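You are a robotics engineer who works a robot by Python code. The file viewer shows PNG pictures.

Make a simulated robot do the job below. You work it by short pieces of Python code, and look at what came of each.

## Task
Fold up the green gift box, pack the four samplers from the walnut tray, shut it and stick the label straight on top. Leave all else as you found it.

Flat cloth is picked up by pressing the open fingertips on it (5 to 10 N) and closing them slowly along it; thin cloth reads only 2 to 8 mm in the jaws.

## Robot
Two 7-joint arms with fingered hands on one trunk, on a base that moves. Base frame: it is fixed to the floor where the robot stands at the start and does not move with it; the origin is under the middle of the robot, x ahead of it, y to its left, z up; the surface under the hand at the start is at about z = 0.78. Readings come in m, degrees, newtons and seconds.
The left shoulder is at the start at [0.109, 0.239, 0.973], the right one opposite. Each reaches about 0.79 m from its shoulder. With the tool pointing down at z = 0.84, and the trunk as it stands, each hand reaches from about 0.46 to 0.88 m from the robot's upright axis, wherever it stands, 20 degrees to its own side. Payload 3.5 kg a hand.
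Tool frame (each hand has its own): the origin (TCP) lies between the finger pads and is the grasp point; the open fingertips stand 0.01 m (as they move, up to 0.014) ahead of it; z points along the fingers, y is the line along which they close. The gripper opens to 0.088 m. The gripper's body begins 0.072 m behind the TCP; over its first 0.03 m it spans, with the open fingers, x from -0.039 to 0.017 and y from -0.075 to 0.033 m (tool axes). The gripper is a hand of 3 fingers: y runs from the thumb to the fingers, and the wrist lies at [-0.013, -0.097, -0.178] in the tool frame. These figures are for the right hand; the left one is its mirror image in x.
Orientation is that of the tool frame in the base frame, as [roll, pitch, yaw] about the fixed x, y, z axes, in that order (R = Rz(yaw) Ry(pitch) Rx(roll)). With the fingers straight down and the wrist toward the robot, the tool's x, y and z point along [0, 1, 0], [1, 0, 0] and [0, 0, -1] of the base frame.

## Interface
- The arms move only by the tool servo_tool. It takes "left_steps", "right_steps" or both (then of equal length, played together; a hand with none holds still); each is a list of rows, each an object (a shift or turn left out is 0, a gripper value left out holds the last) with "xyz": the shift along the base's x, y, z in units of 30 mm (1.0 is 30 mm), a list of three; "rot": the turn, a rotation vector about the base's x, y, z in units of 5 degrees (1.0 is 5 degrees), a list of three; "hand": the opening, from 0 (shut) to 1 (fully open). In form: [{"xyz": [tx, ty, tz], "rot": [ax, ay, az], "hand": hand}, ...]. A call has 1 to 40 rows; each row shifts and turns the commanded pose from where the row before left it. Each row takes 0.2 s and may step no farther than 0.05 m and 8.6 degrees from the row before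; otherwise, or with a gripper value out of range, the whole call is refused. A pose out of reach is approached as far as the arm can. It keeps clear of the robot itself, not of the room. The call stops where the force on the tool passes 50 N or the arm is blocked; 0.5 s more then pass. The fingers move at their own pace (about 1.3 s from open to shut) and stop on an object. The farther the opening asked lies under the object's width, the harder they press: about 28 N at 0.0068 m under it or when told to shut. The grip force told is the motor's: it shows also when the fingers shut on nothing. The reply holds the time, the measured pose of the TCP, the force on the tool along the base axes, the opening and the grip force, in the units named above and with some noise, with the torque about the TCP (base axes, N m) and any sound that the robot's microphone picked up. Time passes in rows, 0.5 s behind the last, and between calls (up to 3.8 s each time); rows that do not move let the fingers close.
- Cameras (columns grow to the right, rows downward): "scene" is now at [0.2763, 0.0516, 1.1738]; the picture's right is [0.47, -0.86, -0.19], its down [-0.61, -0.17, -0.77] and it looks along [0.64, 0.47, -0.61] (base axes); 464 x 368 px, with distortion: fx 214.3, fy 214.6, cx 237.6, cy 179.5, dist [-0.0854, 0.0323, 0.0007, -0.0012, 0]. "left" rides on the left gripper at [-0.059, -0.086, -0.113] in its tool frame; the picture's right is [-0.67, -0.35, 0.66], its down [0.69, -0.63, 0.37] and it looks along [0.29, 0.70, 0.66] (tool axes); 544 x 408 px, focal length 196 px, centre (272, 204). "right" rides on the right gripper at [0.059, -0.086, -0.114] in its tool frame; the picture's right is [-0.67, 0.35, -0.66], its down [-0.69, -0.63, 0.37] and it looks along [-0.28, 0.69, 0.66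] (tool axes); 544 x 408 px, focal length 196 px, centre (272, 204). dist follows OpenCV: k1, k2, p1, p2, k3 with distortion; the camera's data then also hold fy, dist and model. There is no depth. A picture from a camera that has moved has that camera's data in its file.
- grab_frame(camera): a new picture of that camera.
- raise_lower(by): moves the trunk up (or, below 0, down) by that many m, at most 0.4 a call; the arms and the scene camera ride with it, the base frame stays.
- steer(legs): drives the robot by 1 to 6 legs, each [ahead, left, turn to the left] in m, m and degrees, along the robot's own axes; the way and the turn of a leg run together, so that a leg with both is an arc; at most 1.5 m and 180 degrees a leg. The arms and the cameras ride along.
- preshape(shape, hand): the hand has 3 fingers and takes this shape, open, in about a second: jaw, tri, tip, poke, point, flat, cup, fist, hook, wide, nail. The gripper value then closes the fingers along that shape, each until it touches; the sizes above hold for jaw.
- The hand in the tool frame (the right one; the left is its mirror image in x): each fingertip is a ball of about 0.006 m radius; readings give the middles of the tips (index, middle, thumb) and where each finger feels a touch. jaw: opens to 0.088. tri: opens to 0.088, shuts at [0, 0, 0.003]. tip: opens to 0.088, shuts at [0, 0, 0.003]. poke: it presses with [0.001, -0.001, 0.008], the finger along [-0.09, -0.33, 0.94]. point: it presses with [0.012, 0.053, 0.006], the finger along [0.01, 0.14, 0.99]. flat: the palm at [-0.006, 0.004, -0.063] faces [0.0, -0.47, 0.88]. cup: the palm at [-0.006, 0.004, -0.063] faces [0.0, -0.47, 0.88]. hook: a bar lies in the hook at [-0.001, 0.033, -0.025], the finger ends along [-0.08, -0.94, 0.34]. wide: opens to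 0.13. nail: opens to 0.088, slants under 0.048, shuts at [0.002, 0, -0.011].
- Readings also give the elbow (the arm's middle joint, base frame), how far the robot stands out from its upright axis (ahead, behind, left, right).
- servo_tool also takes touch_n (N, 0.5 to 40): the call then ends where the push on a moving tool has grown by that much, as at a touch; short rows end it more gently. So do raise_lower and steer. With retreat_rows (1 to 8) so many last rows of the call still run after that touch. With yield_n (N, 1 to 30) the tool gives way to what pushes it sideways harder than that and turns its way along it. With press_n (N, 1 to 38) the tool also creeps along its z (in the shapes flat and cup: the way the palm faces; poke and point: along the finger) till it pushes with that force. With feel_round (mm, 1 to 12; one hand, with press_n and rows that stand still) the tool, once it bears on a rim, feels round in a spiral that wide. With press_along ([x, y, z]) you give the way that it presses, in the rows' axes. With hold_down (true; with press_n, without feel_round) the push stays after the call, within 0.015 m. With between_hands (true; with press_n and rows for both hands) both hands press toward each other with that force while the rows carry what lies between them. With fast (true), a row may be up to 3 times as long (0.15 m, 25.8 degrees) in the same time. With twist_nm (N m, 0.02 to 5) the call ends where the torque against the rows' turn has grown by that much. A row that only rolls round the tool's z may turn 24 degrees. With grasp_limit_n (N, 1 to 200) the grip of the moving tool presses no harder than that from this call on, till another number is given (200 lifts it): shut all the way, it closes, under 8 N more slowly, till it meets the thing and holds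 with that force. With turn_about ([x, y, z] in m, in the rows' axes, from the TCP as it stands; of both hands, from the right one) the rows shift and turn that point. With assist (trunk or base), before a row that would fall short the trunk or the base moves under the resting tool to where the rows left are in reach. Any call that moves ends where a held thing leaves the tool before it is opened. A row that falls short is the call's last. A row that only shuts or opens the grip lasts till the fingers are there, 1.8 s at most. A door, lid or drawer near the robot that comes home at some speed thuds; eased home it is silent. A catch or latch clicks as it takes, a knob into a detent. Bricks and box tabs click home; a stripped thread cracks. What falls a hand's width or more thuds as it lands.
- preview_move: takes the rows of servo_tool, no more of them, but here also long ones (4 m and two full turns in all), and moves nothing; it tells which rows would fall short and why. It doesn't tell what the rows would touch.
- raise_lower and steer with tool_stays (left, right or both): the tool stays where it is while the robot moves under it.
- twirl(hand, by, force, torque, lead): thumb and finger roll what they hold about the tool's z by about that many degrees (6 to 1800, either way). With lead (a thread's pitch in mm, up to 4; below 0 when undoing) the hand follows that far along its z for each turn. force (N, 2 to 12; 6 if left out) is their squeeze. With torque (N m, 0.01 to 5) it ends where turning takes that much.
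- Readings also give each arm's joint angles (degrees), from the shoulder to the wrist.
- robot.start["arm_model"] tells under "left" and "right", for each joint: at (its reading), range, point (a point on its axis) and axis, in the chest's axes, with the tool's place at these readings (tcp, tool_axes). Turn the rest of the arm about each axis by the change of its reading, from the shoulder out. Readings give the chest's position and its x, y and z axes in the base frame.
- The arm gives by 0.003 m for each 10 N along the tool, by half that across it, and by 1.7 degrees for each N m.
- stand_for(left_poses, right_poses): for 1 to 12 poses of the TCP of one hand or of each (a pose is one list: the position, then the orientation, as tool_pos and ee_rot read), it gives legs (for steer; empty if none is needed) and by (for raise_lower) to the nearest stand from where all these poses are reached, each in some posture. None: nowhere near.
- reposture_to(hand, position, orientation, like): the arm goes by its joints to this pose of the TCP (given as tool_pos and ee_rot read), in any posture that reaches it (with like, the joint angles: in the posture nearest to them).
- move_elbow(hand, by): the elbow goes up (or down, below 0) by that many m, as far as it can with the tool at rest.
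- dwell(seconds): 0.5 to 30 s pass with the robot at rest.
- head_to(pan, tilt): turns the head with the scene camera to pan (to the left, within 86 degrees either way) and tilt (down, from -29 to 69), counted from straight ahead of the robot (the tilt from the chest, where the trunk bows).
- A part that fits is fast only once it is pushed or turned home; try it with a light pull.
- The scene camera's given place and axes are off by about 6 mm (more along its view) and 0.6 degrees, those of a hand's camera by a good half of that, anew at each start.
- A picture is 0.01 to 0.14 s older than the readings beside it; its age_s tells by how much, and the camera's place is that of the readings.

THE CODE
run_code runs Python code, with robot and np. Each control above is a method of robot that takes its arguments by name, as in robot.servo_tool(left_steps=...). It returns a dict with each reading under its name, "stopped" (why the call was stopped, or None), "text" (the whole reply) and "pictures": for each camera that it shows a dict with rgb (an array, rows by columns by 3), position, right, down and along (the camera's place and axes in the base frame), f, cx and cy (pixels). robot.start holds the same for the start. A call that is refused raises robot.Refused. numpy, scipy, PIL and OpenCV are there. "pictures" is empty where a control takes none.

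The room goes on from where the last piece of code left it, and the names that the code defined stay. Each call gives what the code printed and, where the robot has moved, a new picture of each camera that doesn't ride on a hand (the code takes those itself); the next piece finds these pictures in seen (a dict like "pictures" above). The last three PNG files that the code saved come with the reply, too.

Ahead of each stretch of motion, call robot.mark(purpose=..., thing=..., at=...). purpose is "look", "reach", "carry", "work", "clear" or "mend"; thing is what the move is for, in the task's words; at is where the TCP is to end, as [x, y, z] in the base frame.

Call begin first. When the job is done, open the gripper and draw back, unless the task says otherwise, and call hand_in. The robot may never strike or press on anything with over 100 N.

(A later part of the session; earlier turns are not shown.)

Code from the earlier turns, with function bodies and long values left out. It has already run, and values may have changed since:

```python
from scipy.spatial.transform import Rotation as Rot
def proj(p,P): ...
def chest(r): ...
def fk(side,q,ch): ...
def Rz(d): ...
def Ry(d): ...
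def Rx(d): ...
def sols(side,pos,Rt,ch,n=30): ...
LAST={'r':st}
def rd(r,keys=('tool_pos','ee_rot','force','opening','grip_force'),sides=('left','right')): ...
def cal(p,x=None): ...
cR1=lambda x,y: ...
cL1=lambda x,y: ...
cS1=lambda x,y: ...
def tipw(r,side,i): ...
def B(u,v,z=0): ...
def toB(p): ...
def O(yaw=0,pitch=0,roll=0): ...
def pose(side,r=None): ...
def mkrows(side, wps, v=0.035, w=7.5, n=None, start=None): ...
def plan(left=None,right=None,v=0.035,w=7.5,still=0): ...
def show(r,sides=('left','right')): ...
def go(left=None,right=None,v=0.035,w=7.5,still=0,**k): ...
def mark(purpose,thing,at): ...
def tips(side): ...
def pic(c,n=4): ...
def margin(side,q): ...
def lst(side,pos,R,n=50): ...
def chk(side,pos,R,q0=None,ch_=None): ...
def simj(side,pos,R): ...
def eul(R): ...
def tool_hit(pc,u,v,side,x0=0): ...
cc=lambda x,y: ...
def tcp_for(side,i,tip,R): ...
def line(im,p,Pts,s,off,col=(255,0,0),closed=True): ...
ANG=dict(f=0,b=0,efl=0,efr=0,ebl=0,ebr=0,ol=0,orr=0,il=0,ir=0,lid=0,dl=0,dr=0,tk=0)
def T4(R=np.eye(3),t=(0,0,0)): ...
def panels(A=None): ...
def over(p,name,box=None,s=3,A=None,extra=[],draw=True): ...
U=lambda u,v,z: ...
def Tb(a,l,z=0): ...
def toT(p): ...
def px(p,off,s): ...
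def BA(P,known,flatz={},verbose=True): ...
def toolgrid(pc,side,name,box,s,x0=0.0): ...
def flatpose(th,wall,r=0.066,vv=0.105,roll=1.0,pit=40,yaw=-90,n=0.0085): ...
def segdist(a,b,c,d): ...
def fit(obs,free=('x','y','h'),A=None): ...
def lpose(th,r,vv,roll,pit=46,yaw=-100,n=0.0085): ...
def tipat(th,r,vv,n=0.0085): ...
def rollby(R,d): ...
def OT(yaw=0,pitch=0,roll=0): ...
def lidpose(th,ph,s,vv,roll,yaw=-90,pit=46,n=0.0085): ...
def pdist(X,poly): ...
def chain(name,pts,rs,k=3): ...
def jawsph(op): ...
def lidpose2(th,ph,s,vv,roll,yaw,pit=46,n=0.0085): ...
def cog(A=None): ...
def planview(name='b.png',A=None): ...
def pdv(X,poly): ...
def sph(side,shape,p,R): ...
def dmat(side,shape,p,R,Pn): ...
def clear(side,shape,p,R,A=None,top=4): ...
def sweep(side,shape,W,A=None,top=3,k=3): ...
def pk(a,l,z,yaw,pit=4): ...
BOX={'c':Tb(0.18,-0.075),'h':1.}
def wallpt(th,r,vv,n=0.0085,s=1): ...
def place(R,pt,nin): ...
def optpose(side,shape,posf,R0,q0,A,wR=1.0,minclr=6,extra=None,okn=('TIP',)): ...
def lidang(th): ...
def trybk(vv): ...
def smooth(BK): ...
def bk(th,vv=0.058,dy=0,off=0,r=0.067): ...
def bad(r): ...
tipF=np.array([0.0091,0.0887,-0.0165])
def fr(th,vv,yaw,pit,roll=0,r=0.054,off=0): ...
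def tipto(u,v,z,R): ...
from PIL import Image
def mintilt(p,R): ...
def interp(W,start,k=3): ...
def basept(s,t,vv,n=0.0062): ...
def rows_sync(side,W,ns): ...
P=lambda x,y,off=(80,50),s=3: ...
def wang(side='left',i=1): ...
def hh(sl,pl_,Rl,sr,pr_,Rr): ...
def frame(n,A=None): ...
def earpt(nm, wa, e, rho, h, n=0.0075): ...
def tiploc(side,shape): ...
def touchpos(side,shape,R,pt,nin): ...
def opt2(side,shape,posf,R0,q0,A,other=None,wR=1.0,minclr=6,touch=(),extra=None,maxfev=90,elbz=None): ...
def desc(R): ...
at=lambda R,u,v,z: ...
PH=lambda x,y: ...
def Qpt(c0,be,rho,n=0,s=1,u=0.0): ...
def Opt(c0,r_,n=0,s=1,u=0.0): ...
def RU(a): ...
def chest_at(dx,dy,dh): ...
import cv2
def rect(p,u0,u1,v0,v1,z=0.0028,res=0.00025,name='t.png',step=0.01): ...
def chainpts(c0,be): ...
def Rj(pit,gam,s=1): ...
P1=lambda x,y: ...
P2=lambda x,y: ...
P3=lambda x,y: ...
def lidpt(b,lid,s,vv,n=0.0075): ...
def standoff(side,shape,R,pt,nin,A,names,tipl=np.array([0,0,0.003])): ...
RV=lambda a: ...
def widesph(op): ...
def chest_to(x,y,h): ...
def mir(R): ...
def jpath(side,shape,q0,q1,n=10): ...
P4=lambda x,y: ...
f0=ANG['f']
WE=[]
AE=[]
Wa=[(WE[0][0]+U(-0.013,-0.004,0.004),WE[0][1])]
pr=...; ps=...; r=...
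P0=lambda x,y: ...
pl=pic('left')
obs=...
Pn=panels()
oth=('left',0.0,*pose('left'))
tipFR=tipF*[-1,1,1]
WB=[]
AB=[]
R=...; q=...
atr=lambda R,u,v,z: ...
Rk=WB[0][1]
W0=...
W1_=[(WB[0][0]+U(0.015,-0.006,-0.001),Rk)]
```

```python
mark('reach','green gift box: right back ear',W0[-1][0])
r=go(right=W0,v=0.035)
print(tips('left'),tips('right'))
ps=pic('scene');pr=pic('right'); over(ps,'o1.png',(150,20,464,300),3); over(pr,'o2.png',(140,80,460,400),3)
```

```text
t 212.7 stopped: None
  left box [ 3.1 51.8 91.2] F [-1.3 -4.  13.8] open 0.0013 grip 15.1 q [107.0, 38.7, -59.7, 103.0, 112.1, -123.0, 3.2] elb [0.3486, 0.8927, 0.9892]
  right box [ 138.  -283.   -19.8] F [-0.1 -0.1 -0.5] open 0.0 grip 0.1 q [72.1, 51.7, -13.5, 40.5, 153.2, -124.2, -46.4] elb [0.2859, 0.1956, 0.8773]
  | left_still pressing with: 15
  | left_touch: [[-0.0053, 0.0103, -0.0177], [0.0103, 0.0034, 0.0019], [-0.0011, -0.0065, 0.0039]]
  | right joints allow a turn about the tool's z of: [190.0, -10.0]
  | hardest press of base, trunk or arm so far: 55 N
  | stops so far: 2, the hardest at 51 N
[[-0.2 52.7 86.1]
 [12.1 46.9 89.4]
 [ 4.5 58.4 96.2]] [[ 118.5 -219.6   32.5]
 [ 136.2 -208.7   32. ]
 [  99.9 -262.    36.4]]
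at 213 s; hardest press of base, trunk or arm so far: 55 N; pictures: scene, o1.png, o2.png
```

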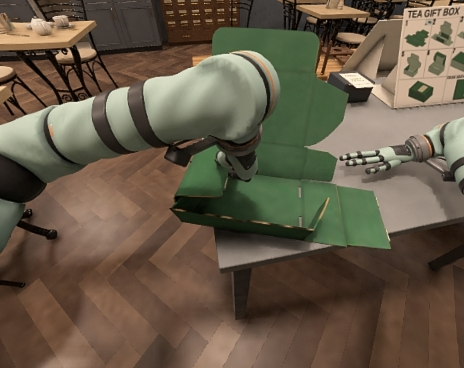

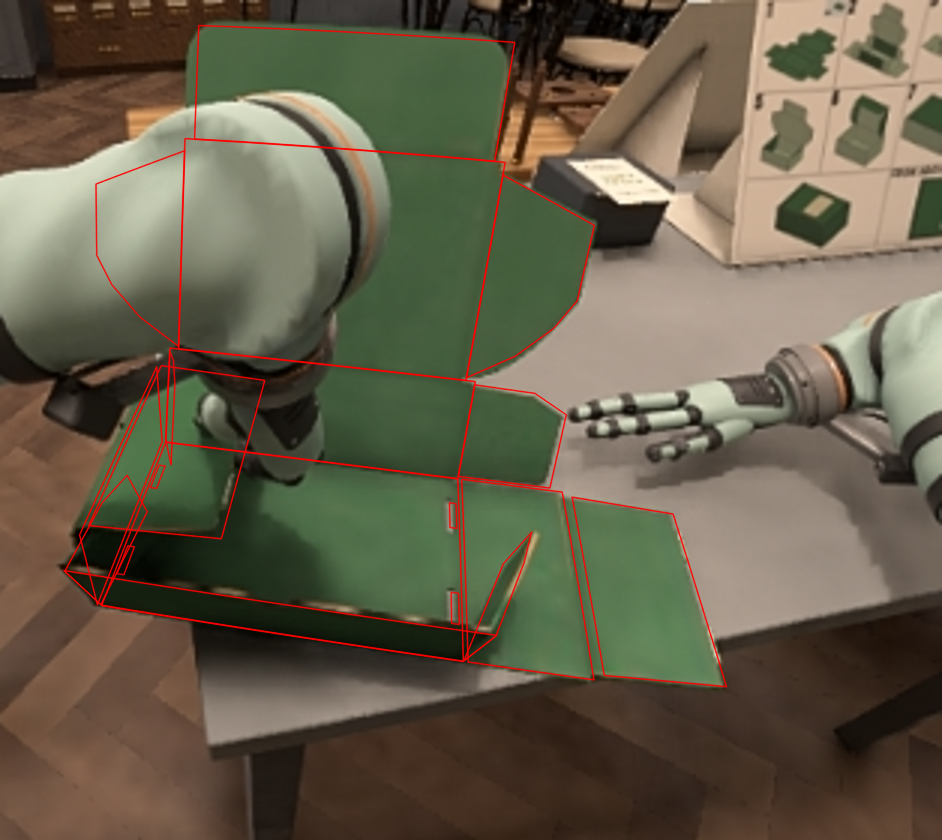

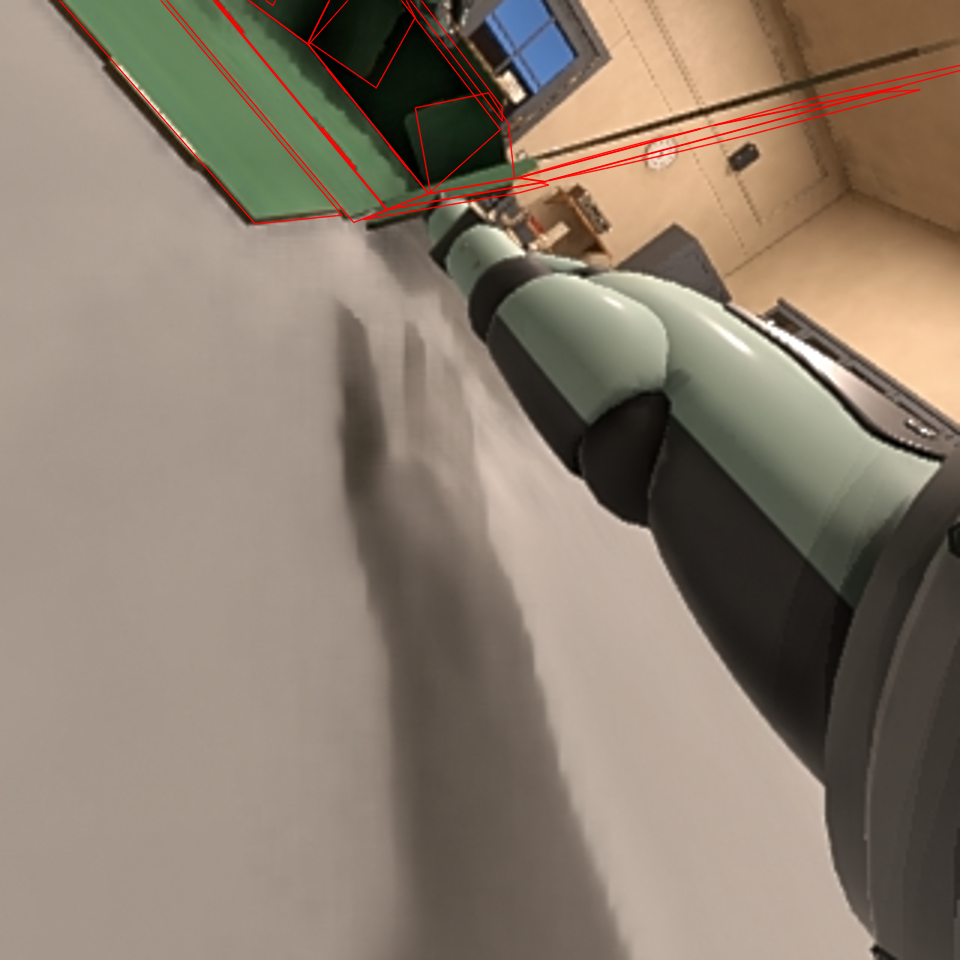

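```python
P5=lambda x,y:P(x,y,(140,80),3)
fit([(pr,*P5(535,162),'ebr',(2,3)),(pr,*P5(700,113),'dr',(2,3)),(pr,*P5(918,50),'dr',(3,4))],('b','lid'))
r=robot.dwell(seconds=3); LAST['r']=r
pr2=pic('right')
a=np.asarray(pr['rgb']).astype(float); b=np.asarray(pr2['rgb']).astype(float)
im=np.vstack([a[60:170,230:520],b[60:170,230:520]]).astype(np.uint8); Image.fromarray(im).resize((im.shape[1]*4,im.shape[0]*4),Image.BICUBIC).save('o1.png')
print(tips('left'),r['left_force'])
```

```text
{'b': 66.2, 'lid': -1.2} res [0.1 0.1 0. ]
[[-0.3 52.9 85.8]
 [12.  47.1 89.2]
 [ 4.5 58.6 95.9]] [-2.2, -2.9, 14.4]
at 216 s; hardest press of base, trunk or arm so far: 55 N; pictures: scene, o1.png
```

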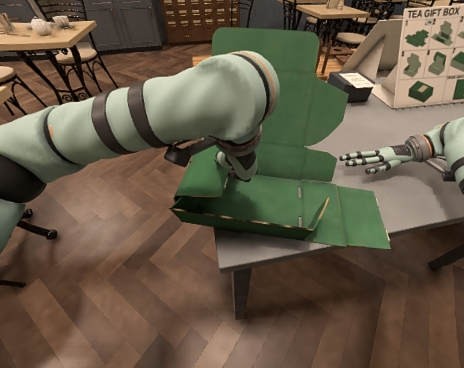

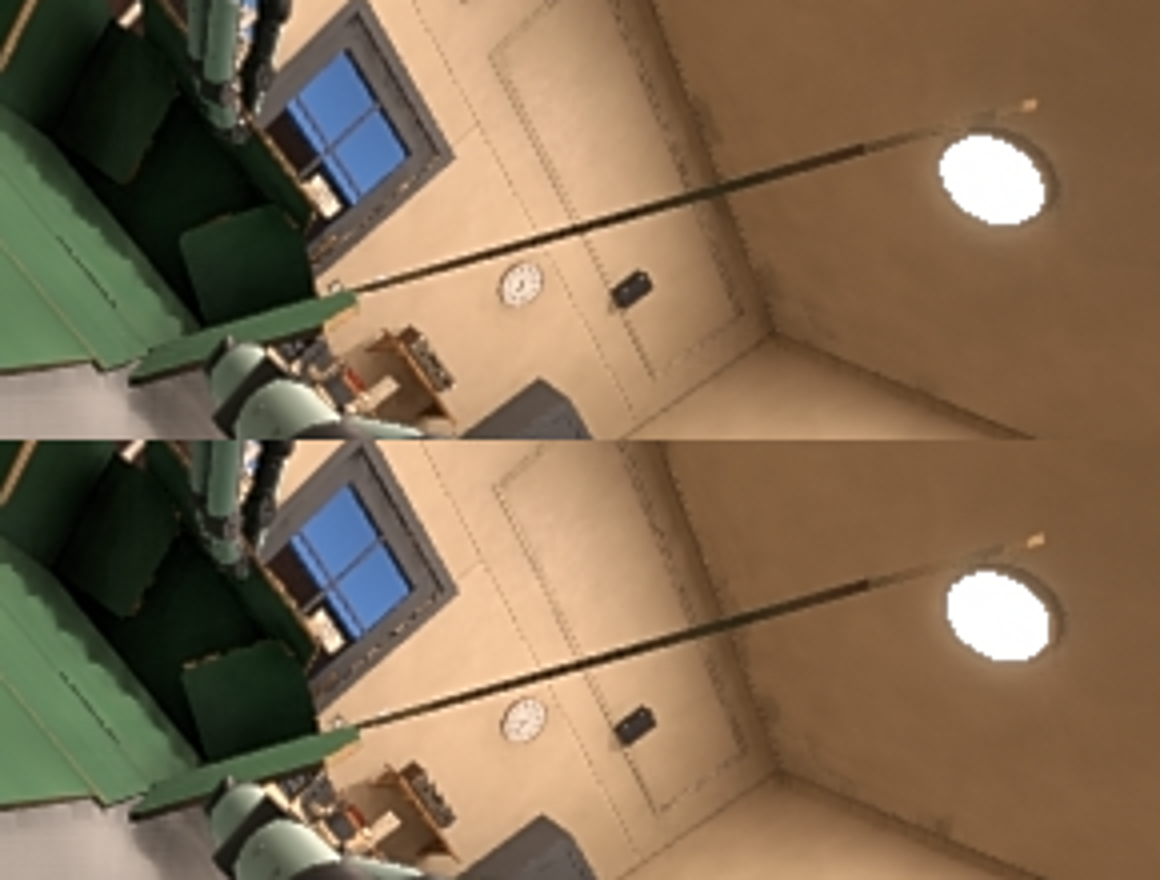

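```python
WB=[];AB=[]
for wa,e_,rho,h in [(66,0,0.058,0.036),(67,22,0.058,0.034),(67,45,0.057,0.032),(67,68,0.056,0.031),(67,90,0.054,0.03),(66,112,0.052,0.03),(65,136,0.05,0.03)]:
    pt,nin=earpt('ebr',wa,e_,rho,h); WB.append((touchpos('right','flat',Rk,pt,nin),Rk)); AB.append({'b':wa,'ebr':e_})
W1_=[(WB[0][0]+U(0.012,-0.004,-0.001),Rk)]
sweep('right','flat',W1_,None,2,3); sweep('right','flat',WB[-3:],AB[-3:],3,1)
mark('work','green gift box: fold the right back ear in',WB[-1][0])
r=go(right=[W1_[0]+(None,0.02)]+WB,v=0.017)
print(tips('left'),tips('right'))
ps=pic('scene');pr=pic('right');pl=pic('left'); ANG.update(ebr=135); over(ps,'o1.png',(150,20,464,300),3); over(pr,'o2.png',None,2); over(pl,'o3.png',None,2)
```

```text
0 0.33 [  71   51  -14   44  151 -121  -46] e0.000 elb [-0.13 -0.43  0.09] cam-table:23 idxTIP-ebr:24
0 0.67 [  70   50  -14   47  149 -118  -45] e0.000 elb [-0.13 -0.43  0.08] idxTIP-ebr:16 idx0-ebr:20
0 1.0 [  69   49  -14   50  148 -116  -45] e0.000 elb [-0.13 -0.42  0.08] idx0-ebr:13 idxTIP-ebr:13
0 1.0 [ 52  54  -9  88 143 -98 -33] e0.000 elb [-0.2  -0.45  0.04] midTIP-ebr:2 idxTIP-ebr:12 mid0-ebr:13
1 1.0 [ 54  52 -11  88 140 -97 -32] e0.000 elb [-0.19 -0.44  0.04] midTIP-ebr:1 mid0-ebr:12 idxTIP-ebr:17
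2 1.0 [ 57  50 -13  85 138 -96 -33] e0.000 elb [-0.17 -0.43  0.04] midTIP-ebr:1 mid0-ebr:9 idxTIP-ebr:20
t 219.9 stopped: None
  left box [ 4.6 53.9 85.2] F [-0.9 -3.  12.6] open 0.0006 grip 14.8 q [106.5, 38.6, -59.9, 103.1, 111.3, -122.8, 3.0] elb [0.3452, 0.8878, 0.9837]
  right box [  56.6 -161.    -6.1] F [-1.7 -0.1  1.1] open 0.0807 grip 0.1 q [56.3, 48.7, -10.6, 85.4, 137.4, -98.1, -31.8] elb [0.2421, 0.1815, 0.8113]
  | left_still pressing with: 15
  | left_touch: [[-0.0047, 0.0104, -0.0152], [0.011, 0.0034, 0.0027], [-0.0005, -0.0067, 0.0044]]
  | right_touch: [-, [-0.0136, 0.0923, -0.0158], -]
  | right joints allow a turn about the tool's z of: [150.0, -40.0]
  | hardest press of base, trunk or arm so far: 55 N
  | stops so far: 2, the hardest at 51 N
[[ 1.4 53.9 78.5]
 [13.6 49.1 83.4]
 [ 6.3 61.9 90.3]] [[  36.8  -98.4   46.8]
 [  54.6  -86.3   46.9]
 [  18.3 -139.8   49.9]]
at 220 s; hardest press of base, trunk or arm so far: 55 N; pictures: scene, o1.png, o2.png, o3.png
```

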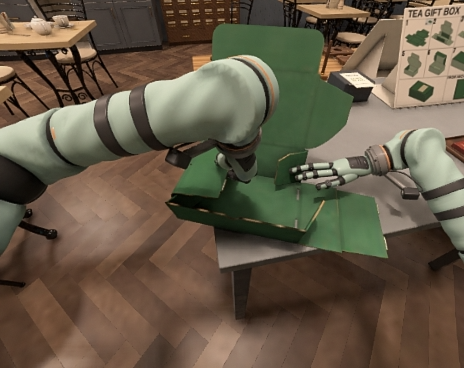

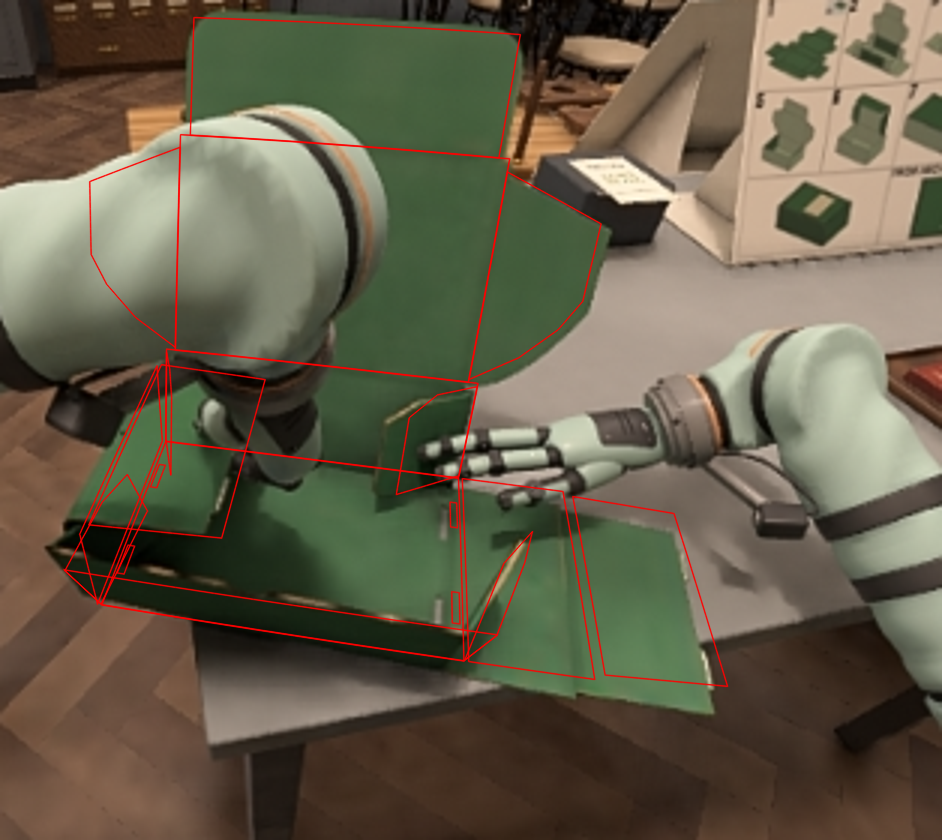

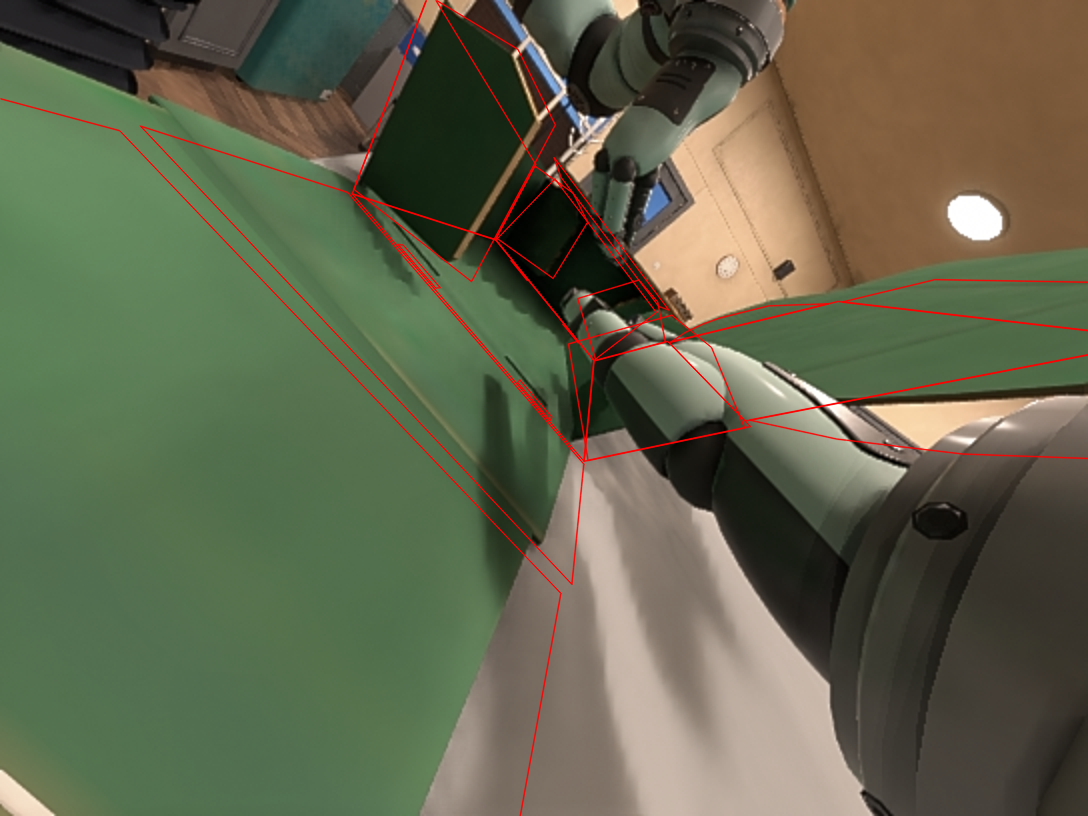

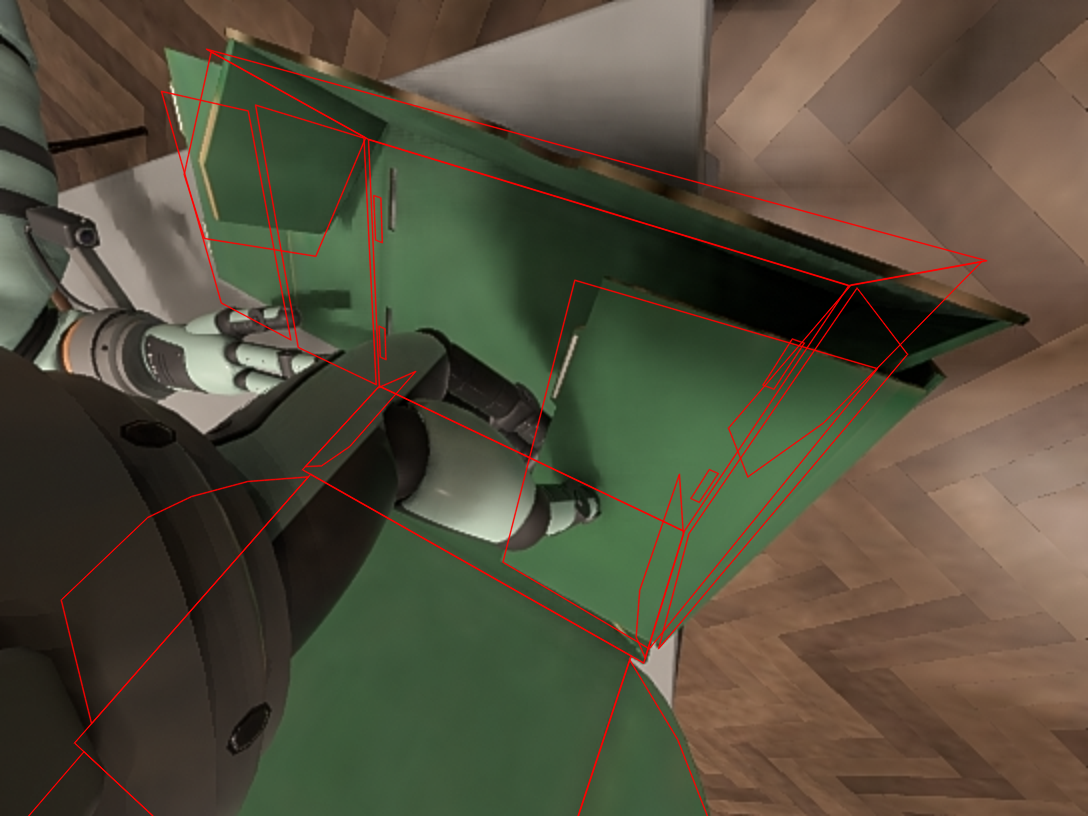

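```python
P0=lambda x,y:P(x,y,(150,20),3)
obs=[(ps,*P0(713,714),'ir',1),(ps,*P0(678,532),'ir',2),(ps,*P0(88,597),'base',1),(ps,*P0(610,232),'dr',4),(ps,*P0(46,548),'f',2),(ps,*P0(475,640),'f',1),(ps,*P0(524,542),'efr',2),(ps,*P0(386,420),'ebr',2),(ps,*P0(472,388),'b',1),
(pr,*PH(150,98),'or',0) if False else (pr,*PH(150,98),'or',1),(pr,*PH(540,545),'or',2),(pr,*PH(573,441),'base',3),(pr,*PH(540,120),'efr',2),(pr,*PH(455,260),'efr',1),(pr,*PH(440,8),'f',1),
(pl,*PH(228,30),'f',1),(pl,*PH(1028,320),'f',2),(pl,*PH(388,122),'base',0),(pl,*PH(164,48),'ir',1),(pl,*PH(216,218),'efr',2),(pl,*PH(943,377),'ol',1),(pl,*PH(608,278),'il',1),(pl,*PH(636,650),'b',2)]
ANG['lid']=0
fit(obs,('x','y','h','f','b','efr','ebr','ol','il'))
over(ps,'o1.png',(150,20,464,300),3); over(pr,'o2.png',None,2); over(pl,'o3.png',None,2)
print(tips('left'),tips('right'))
Pn=panels()
for n in ('base','ir'): print(n,[tuple(int(t) for t in np.round(toT(x)[:2]*1000)) for x in Pn[n]])
```

```text
{'x': 467.3, 'y': 596.9, 'h': -12.3, 'f': 76.7, 'b': 68.1, 'efr': 68.8, 'ebr': 145.5, 'ol': 96.5, 'il': 87.3} res [0.8 2.  1.5 0.7 1.2 2.1 2.4 0.7 1.2 2.2 2.8 1.4 2.7 3.4 5.6 1.5 0.8 0.9 2.7 2.4 3.1 1.4 9.2]
[[ 1.7 45.8 78.5]
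 [14.2 41.7 83.4]
 [ 6.2 54.1 90.3]] [[  46.  -104.2   46.8]
 [  63.   -91.1   46.9]
 [  29.9 -146.6   49.9]]
base [(14, -144), (111, 71), (253, 7), (156, -208)]
ir [(-19, -226), (-47, -297), (81, -355), (116, -287)]
at 220 s; hardest press of base, trunk or arm so far: 55 N; pictures: o1.png, o2.png, o3.png
```

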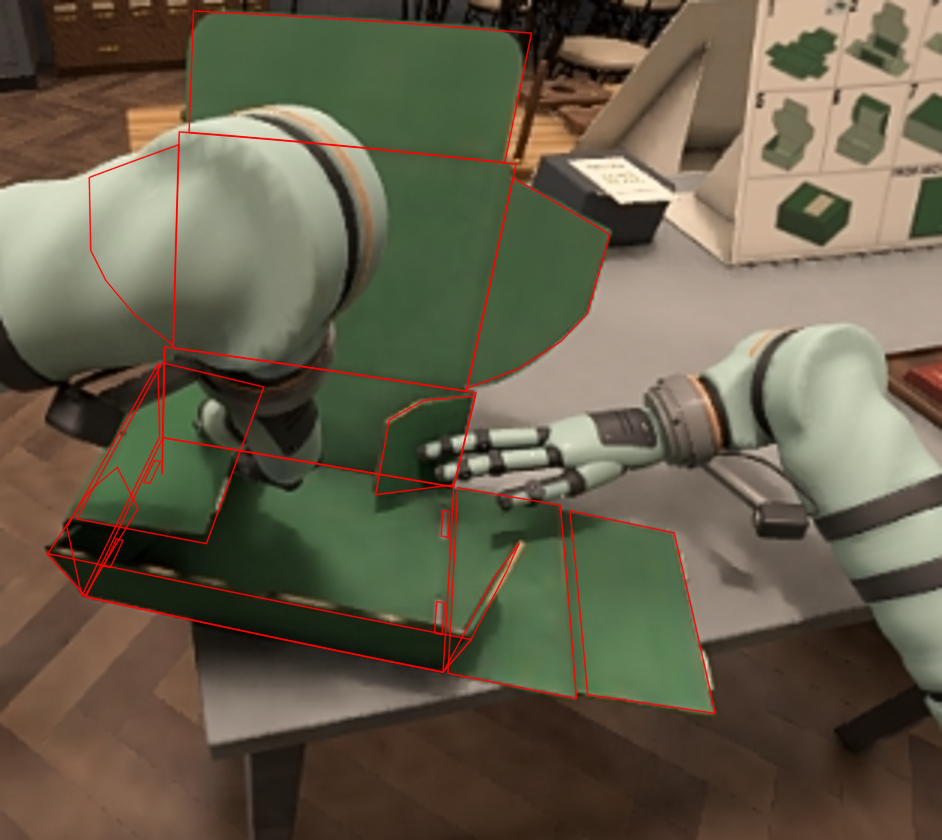

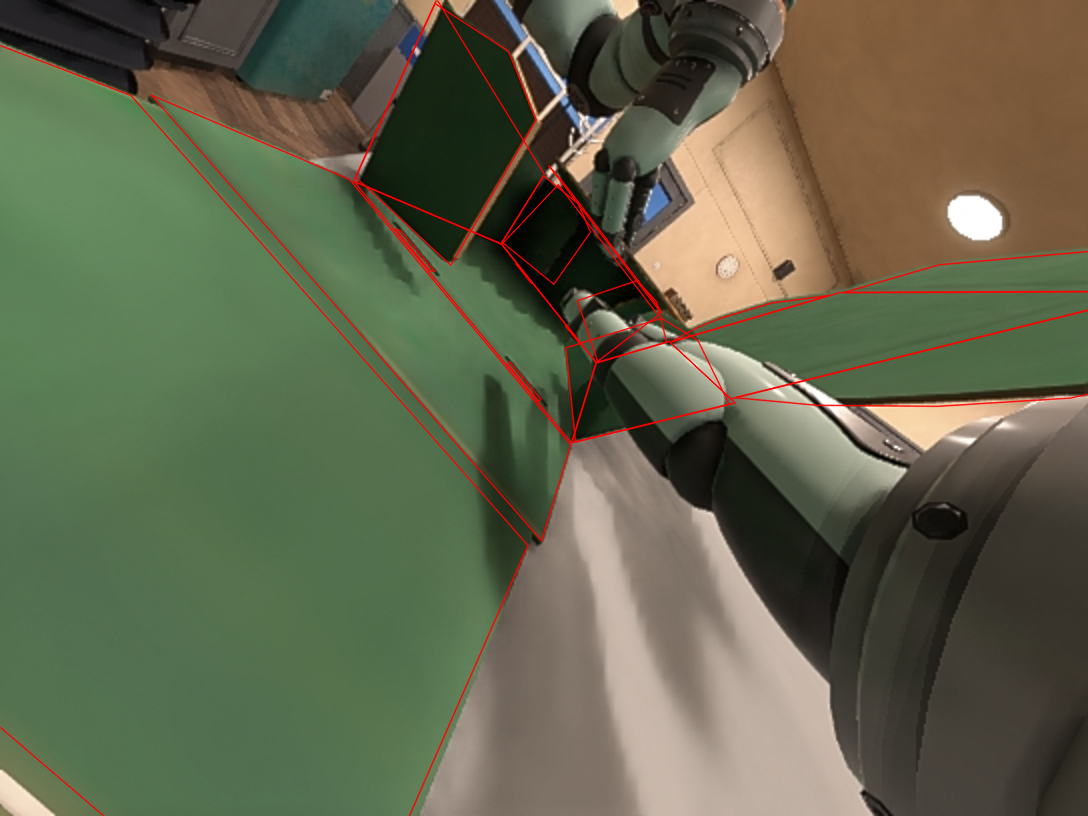

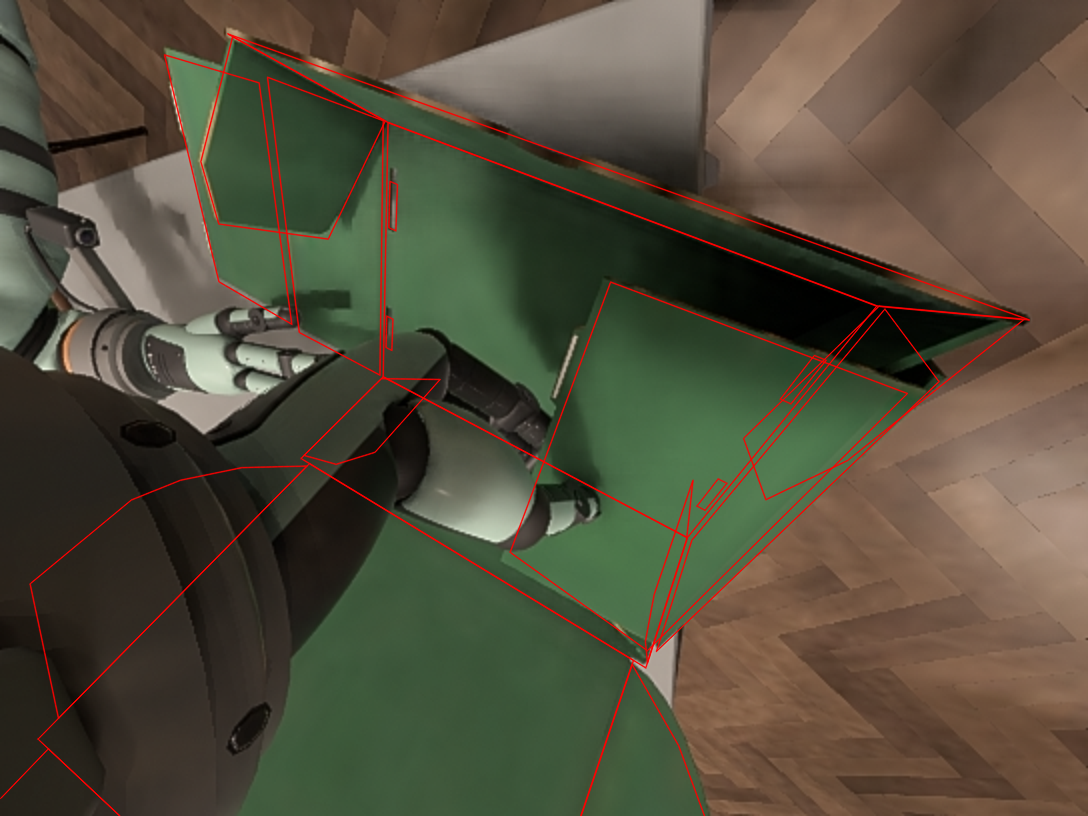

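```python
ANG.update(ebr=76)
ch_=chest(LAST['r']); pR,RR=pose('right')
def R18f(roll=4,tilt=4,yaw=0): return Rz(yaw)@RU(-tilt)@RV(-roll)@Rz(BOX['h'])@np.array([[0,1,0],[0,0,1],[1,0,0.]])
def slerp(Ra,Rb,a): return Rot.from_rotvec(a*Rot.from_matrix(Rb@Ra.T).as_rotvec()).as_matrix()@Ra
for yw in (0,8):
    Rt=R18f(4,4,yw); print(desc(Rt),np.degrees(Rot.from_matrix(Rt@RR.T).magnitude()))
    WT=[(pR+U(-0.012,-0.040,0.003),RR),(pR+U(-0.020,-0.075,0.030),slerp(RR,Rt,0.12)),(B(0.02,-0.225,0.085),slerp(RR,Rt,0.55)),(B(0.006,-0.185,0.120),Rt)]
    sweep('right','flat',WT,[{'ebr':100},{},{},{}],2,2)
    print(robot.preview_move(**plan(right=WT+[(B(0.004,-0.118,0.082),Rt)],v=0.035,w=8))['text'][:300])
```

```text
z[-0.    1.   -0.07] y[1.   0.   0.07] 108.6457272184536
0 0.5 [ 54  51  -9  86 140 -99 -32] e0.000 elb [-0.18 -0.44  0.03] midTIP-ebr:-6 mid0-ebr:5
0 1.0 [  52   53   -7   88  142 -100  -33] e0.000 elb [-0.2  -0.45  0.04] midTIP-ebr:15 mid0-ebr:26
1 0.5 [ 49  55  -5  88 146 -99 -30] e0.000 elb [-0.21 -0.46  0.04] midTIP-ebr:16 idxTIP-ebr:22
1 1.0 [ 46  58  -2  88 150 -97 -27] e0.000 elb [-0.23 -0.47  0.04] midTIP-ebr:35 idxTIP-ebr:41
2 0.5 [ 38  58   3  96 150 -81 -14] e0.000 elb [-0.26 -0.47  0.03] midTIP-dr:41 mid0-dr:47
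2 1.0 [ 28  59   7 107 146 -61  -1] e0.000 elb [-0.3  -0.48  0.03] midTIP-dr:38 mid0-dr:47
3 0.5 [ 20  64   5 119 133 -32  16] e0.000 elb [-0.34 -0.49  0.04] midTIP-dr:32 mid0-dr:44
3 1.0 [ 21  90 -13 133 125  16  32] e0.000 elb [-0.33 -0.52  0.17] midTIP-dr:38 idxTIP-dr:46
every row is in reach
right fingertips at the last pose, as now bent (base frame): [[0.521, 0.444, 0.878], [0.531, 0.445, 0.859], [0.483, 0.435, 0.9]]
z[-0.14  0.99 -0.07] y[0.99 0.14 0.07] 104.39777606757077
0 0.5 [ 54  51  -9  86 140 -99 -32] e0.000 elb [-0.18 -0.44  0.03] midTIP-ebr:-6 mid0-ebr:5
0 1.0 [  52   53   -7   88  142 -100  -33] e0.000 elb [-0.2  -0.45  0.04] midTIP-ebr:15 mid0-ebr:26
1 0.5 [ 49  56  -5  88 147 -99 -29] e0.000 elb [-0.21 -0.46  0.04] midTIP-ebr:15 idxTIP-ebr:22
1 1.0 [ 47  58  -3  88 151 -98 -26] e0.000 elb [-0.23 -0.47  0.05] midTIP-ebr:34 idxTIP-ebr:40
2 0.5 [ 40  59   0  94 153 -85 -13] e0.000 elb [-0.25 -0.47  0.04] midTIP-dr:42 mid0-dr:47
2 1.0 [ 31  61   5 104 150 -66   0] e0.000 elb [-0.29 -0.48  0.04] midTIP-dr:37 mid0-dr:45
3 0.5 [ 24  63   4 115 142 -42  14] e0.000 elb [-0.32 -0.49  0.04] midTIP-dr:28 mid0-dr:38
3 1.0 [ 20  78  -4 127 131  -8  32] e0.000 elb [-0.34 -0.51  0.11] midTIP-dr:29 idxTIP-dr:39
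every row is in reach
right fingertips at the last pose, as now bent (base frame): [[0.525, 0.455, 0.877], [0.535, 0.457, 0.859], [0.488, 0.44, 0.9]]
at 220 s; hardest press of base, trunk or arm so far: 55 N; pictures: scene
```

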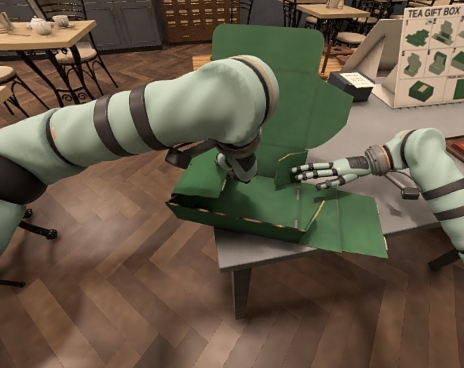

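```python
Rt=R18f(4,4,6)
WT=[(pR+U(-0.012,-0.040,0.003),RR,None,0.025),(pR+U(-0.020,-0.075,0.030),slerp(RR,Rt,0.12)),(B(0.02,-0.222,0.080),slerp(RR,Rt,0.55)),(B(0.012,-0.175,0.110),Rt)]
mark('reach','green gift box: tops of the right ears',WT[-1][0])
r=go(right=WT,v=0.035,w=8)
if not bad(r): r=show(robot.preshape(shape='wide',hand='right'))
print(r['right_fingertips'],tips('left'),tips('right'))
ps=pic('scene');pr=pic('right');pl=pic('left'); over(ps,'o1.png',(150,20,464,300),3); over(pr,'o2.png',None,2); over(pl,'o3.png',None,2)
```

```text
t 223.6 stopped: None
  left box [ 4.9 46.4 85. ] F [-1.  -2.7 13.1] open 0.0006 grip 14.9 q [106.4, 38.6, -59.8, 103.0, 111.2, -122.7, 2.9] elb [0.3452, 0.8878, 0.9837]
  right box [  13.6 -175.   107.5] F [ 0.6  0.1 -0.5] open 0.0807 grip 0.0 q [22.5, 78.4, -9.3, 127.3, 128.9, -2.1, 30.9] elb [0.1052, 0.0716, 0.8894]
  | left_still pressing with: 15
  | left_touch: [[-0.0048, 0.0096, -0.0149], [0.0099, 0.0031, 0.0027], [0.0009, -0.0066, 0.0042]]
  | right joints allow a turn about the tool's z of: [30.0, -100.0]
  | hardest press of base, trunk or arm so far: 55 N
  | stops so far: 2, the hardest at 51 N
t 224.5 stopped: None
  left box [ 4.9 46.2 84.9] F [-1.1 -2.7 12.2] open 0.0006 grip 15.4 q [106.4, 38.6, -59.8, 103.1, 111.2, -122.7, 2.9] elb [0.3459, 0.8946, 0.9847]
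  right box [  13.9 -175.3  107.5] F [-0.2  0.6 -1.1] open 0.1084 grip 0.0 q [22.5, 78.3, -9.2, 127.2, 128.9, -2.3, 30.8] elb [0.1052, 0.0716, 0.8894]
  | left_still pressing with: 15
  | left_touch: [[-0.0048, 0.0098, -0.0147], [0.0101, 0.0036, 0.0034], [0.0003, -0.0068, 0.0035]]
  | hardest press of base, trunk or arm so far: 55 N
  | stops so far: 2, the hardest at 51 N
[[0.0052, 0.0715, -0.0118], [-0.0098, 0.0708, -0.0107], [0.0101, -0.0613, -0.0057]] [[ 1.7 45.9 78.2]
 [14.2 41.9 83.1]
 [ 6.1 54.3 90. ]] [[  85.7 -178.3  118.3]
 [  86.  -178.2  103.2]
 [ -46.9 -187.5  113.8]]
at 225 s; hardest press of base, trunk or arm so far: 55 N; pictures: scene, o1.png, o2.png, o3.png
```

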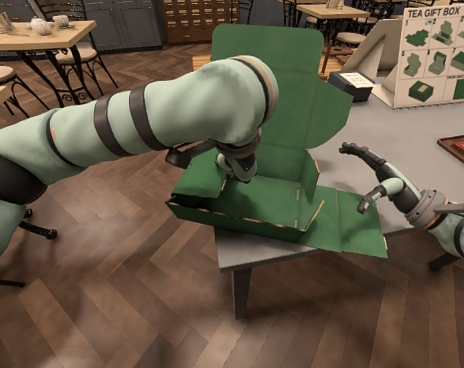

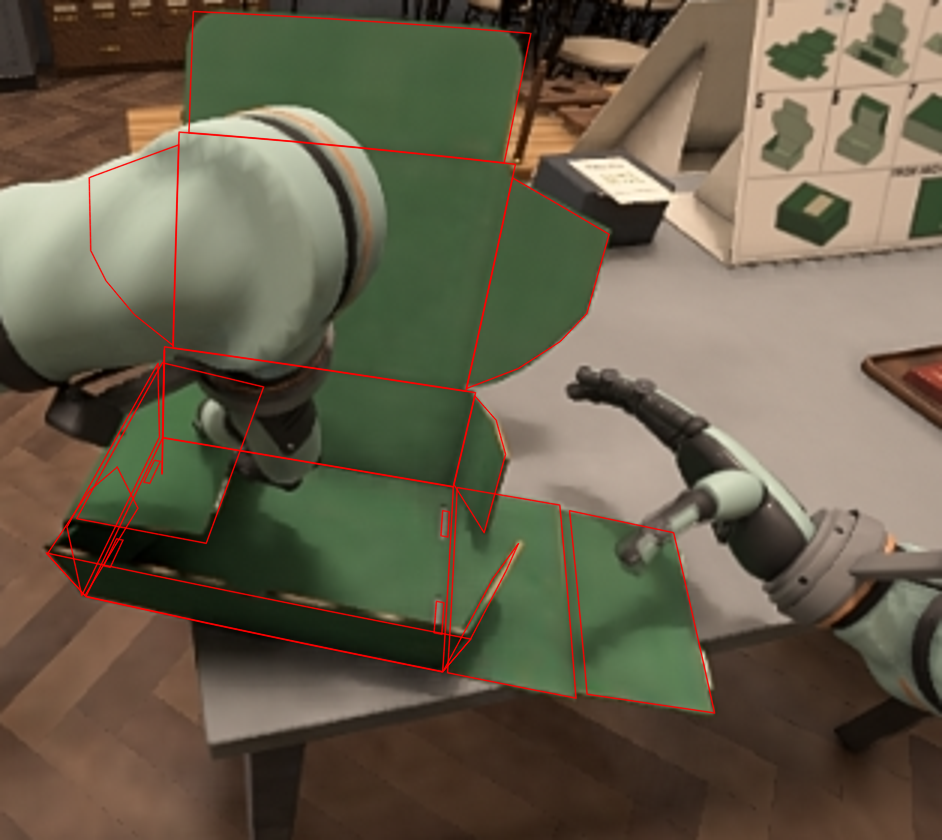

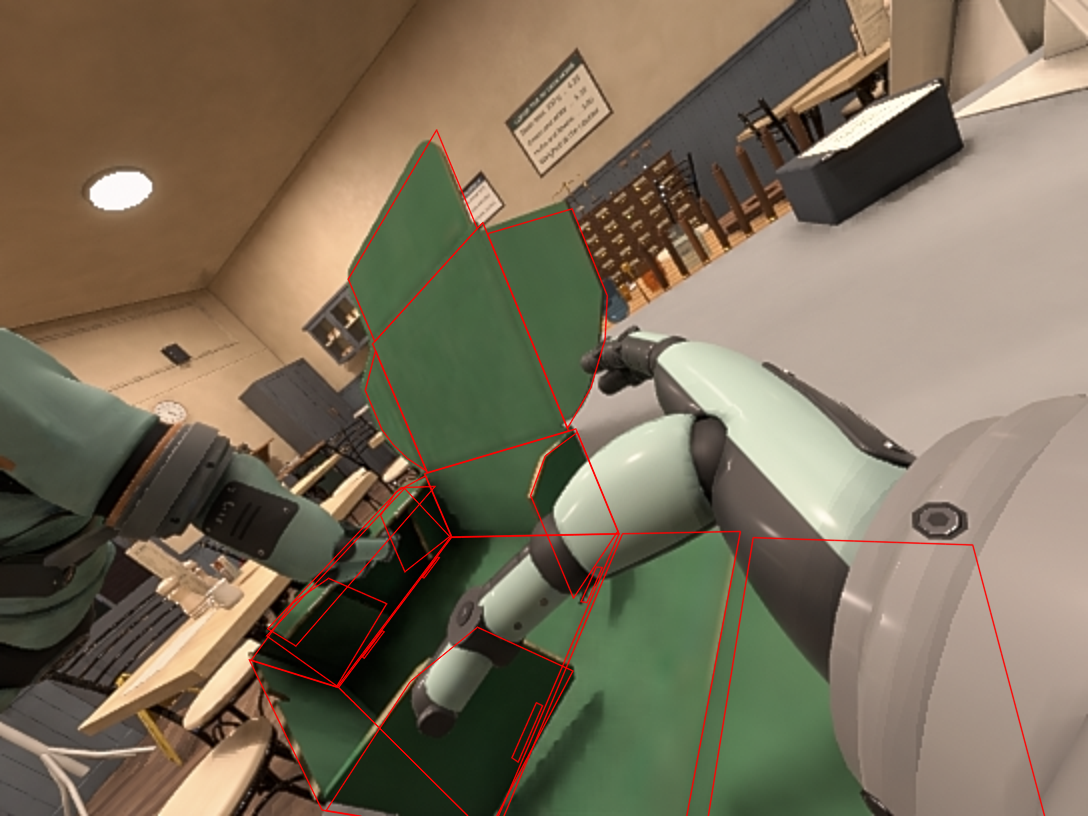

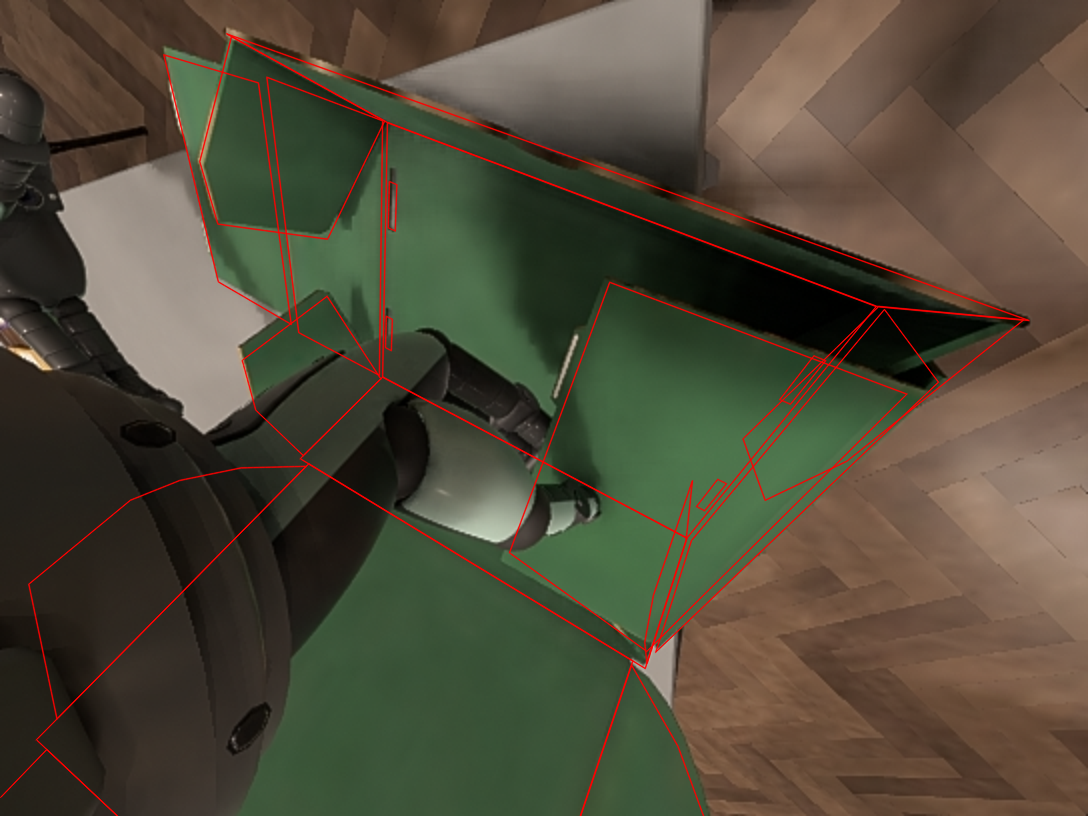

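```python
r=robot.dwell(seconds=0.5); LAST['r']=r; print(r['right_fingertips'],r['right_opening'],tips('right'))
ps=pic('scene');pr=pic('right');pl=pic('left')
pR,RR=pose('right')
def markpts(p,pts,name,box,s):
    im=np.array(Image.fromarray(p['rgb']).crop(box).resize(((box[2]-box[0])*s,(box[3]-box[1])*s),Image.BICUBIC))
    for X in pts:
        uv=(proj(p,X)-box[:2])*s
        if np.isfinite(uv).all(): cv2.circle(im,tuple(int(t) for t in uv),3,(255,0,0),-1)
    Image.fromarray(im).save(name)
T=[tipw(r,'right',i) for i in range(3)]
markpts(ps,T,'o1.png',(320,125,440,230),9); markpts(pr,T,'o2.png',(180,140,420,390),4); markpts(pl,T,'o3.png',(0,0,150,230),4)
```

```text
[[0.0052, 0.0715, -0.0118], [-0.0098, 0.0708, -0.0107], [0.0006, -0.071, -0.0128]] 0.1299 [[  85.7 -178.3  118.1]
 [  86.  -178.2  103.1]
 [ -55.  -196.2  104. ]]
at 225 s; hardest press of base, trunk or arm so far: 55 N; pictures: scene, o1.png, o2.png, o3.png
```

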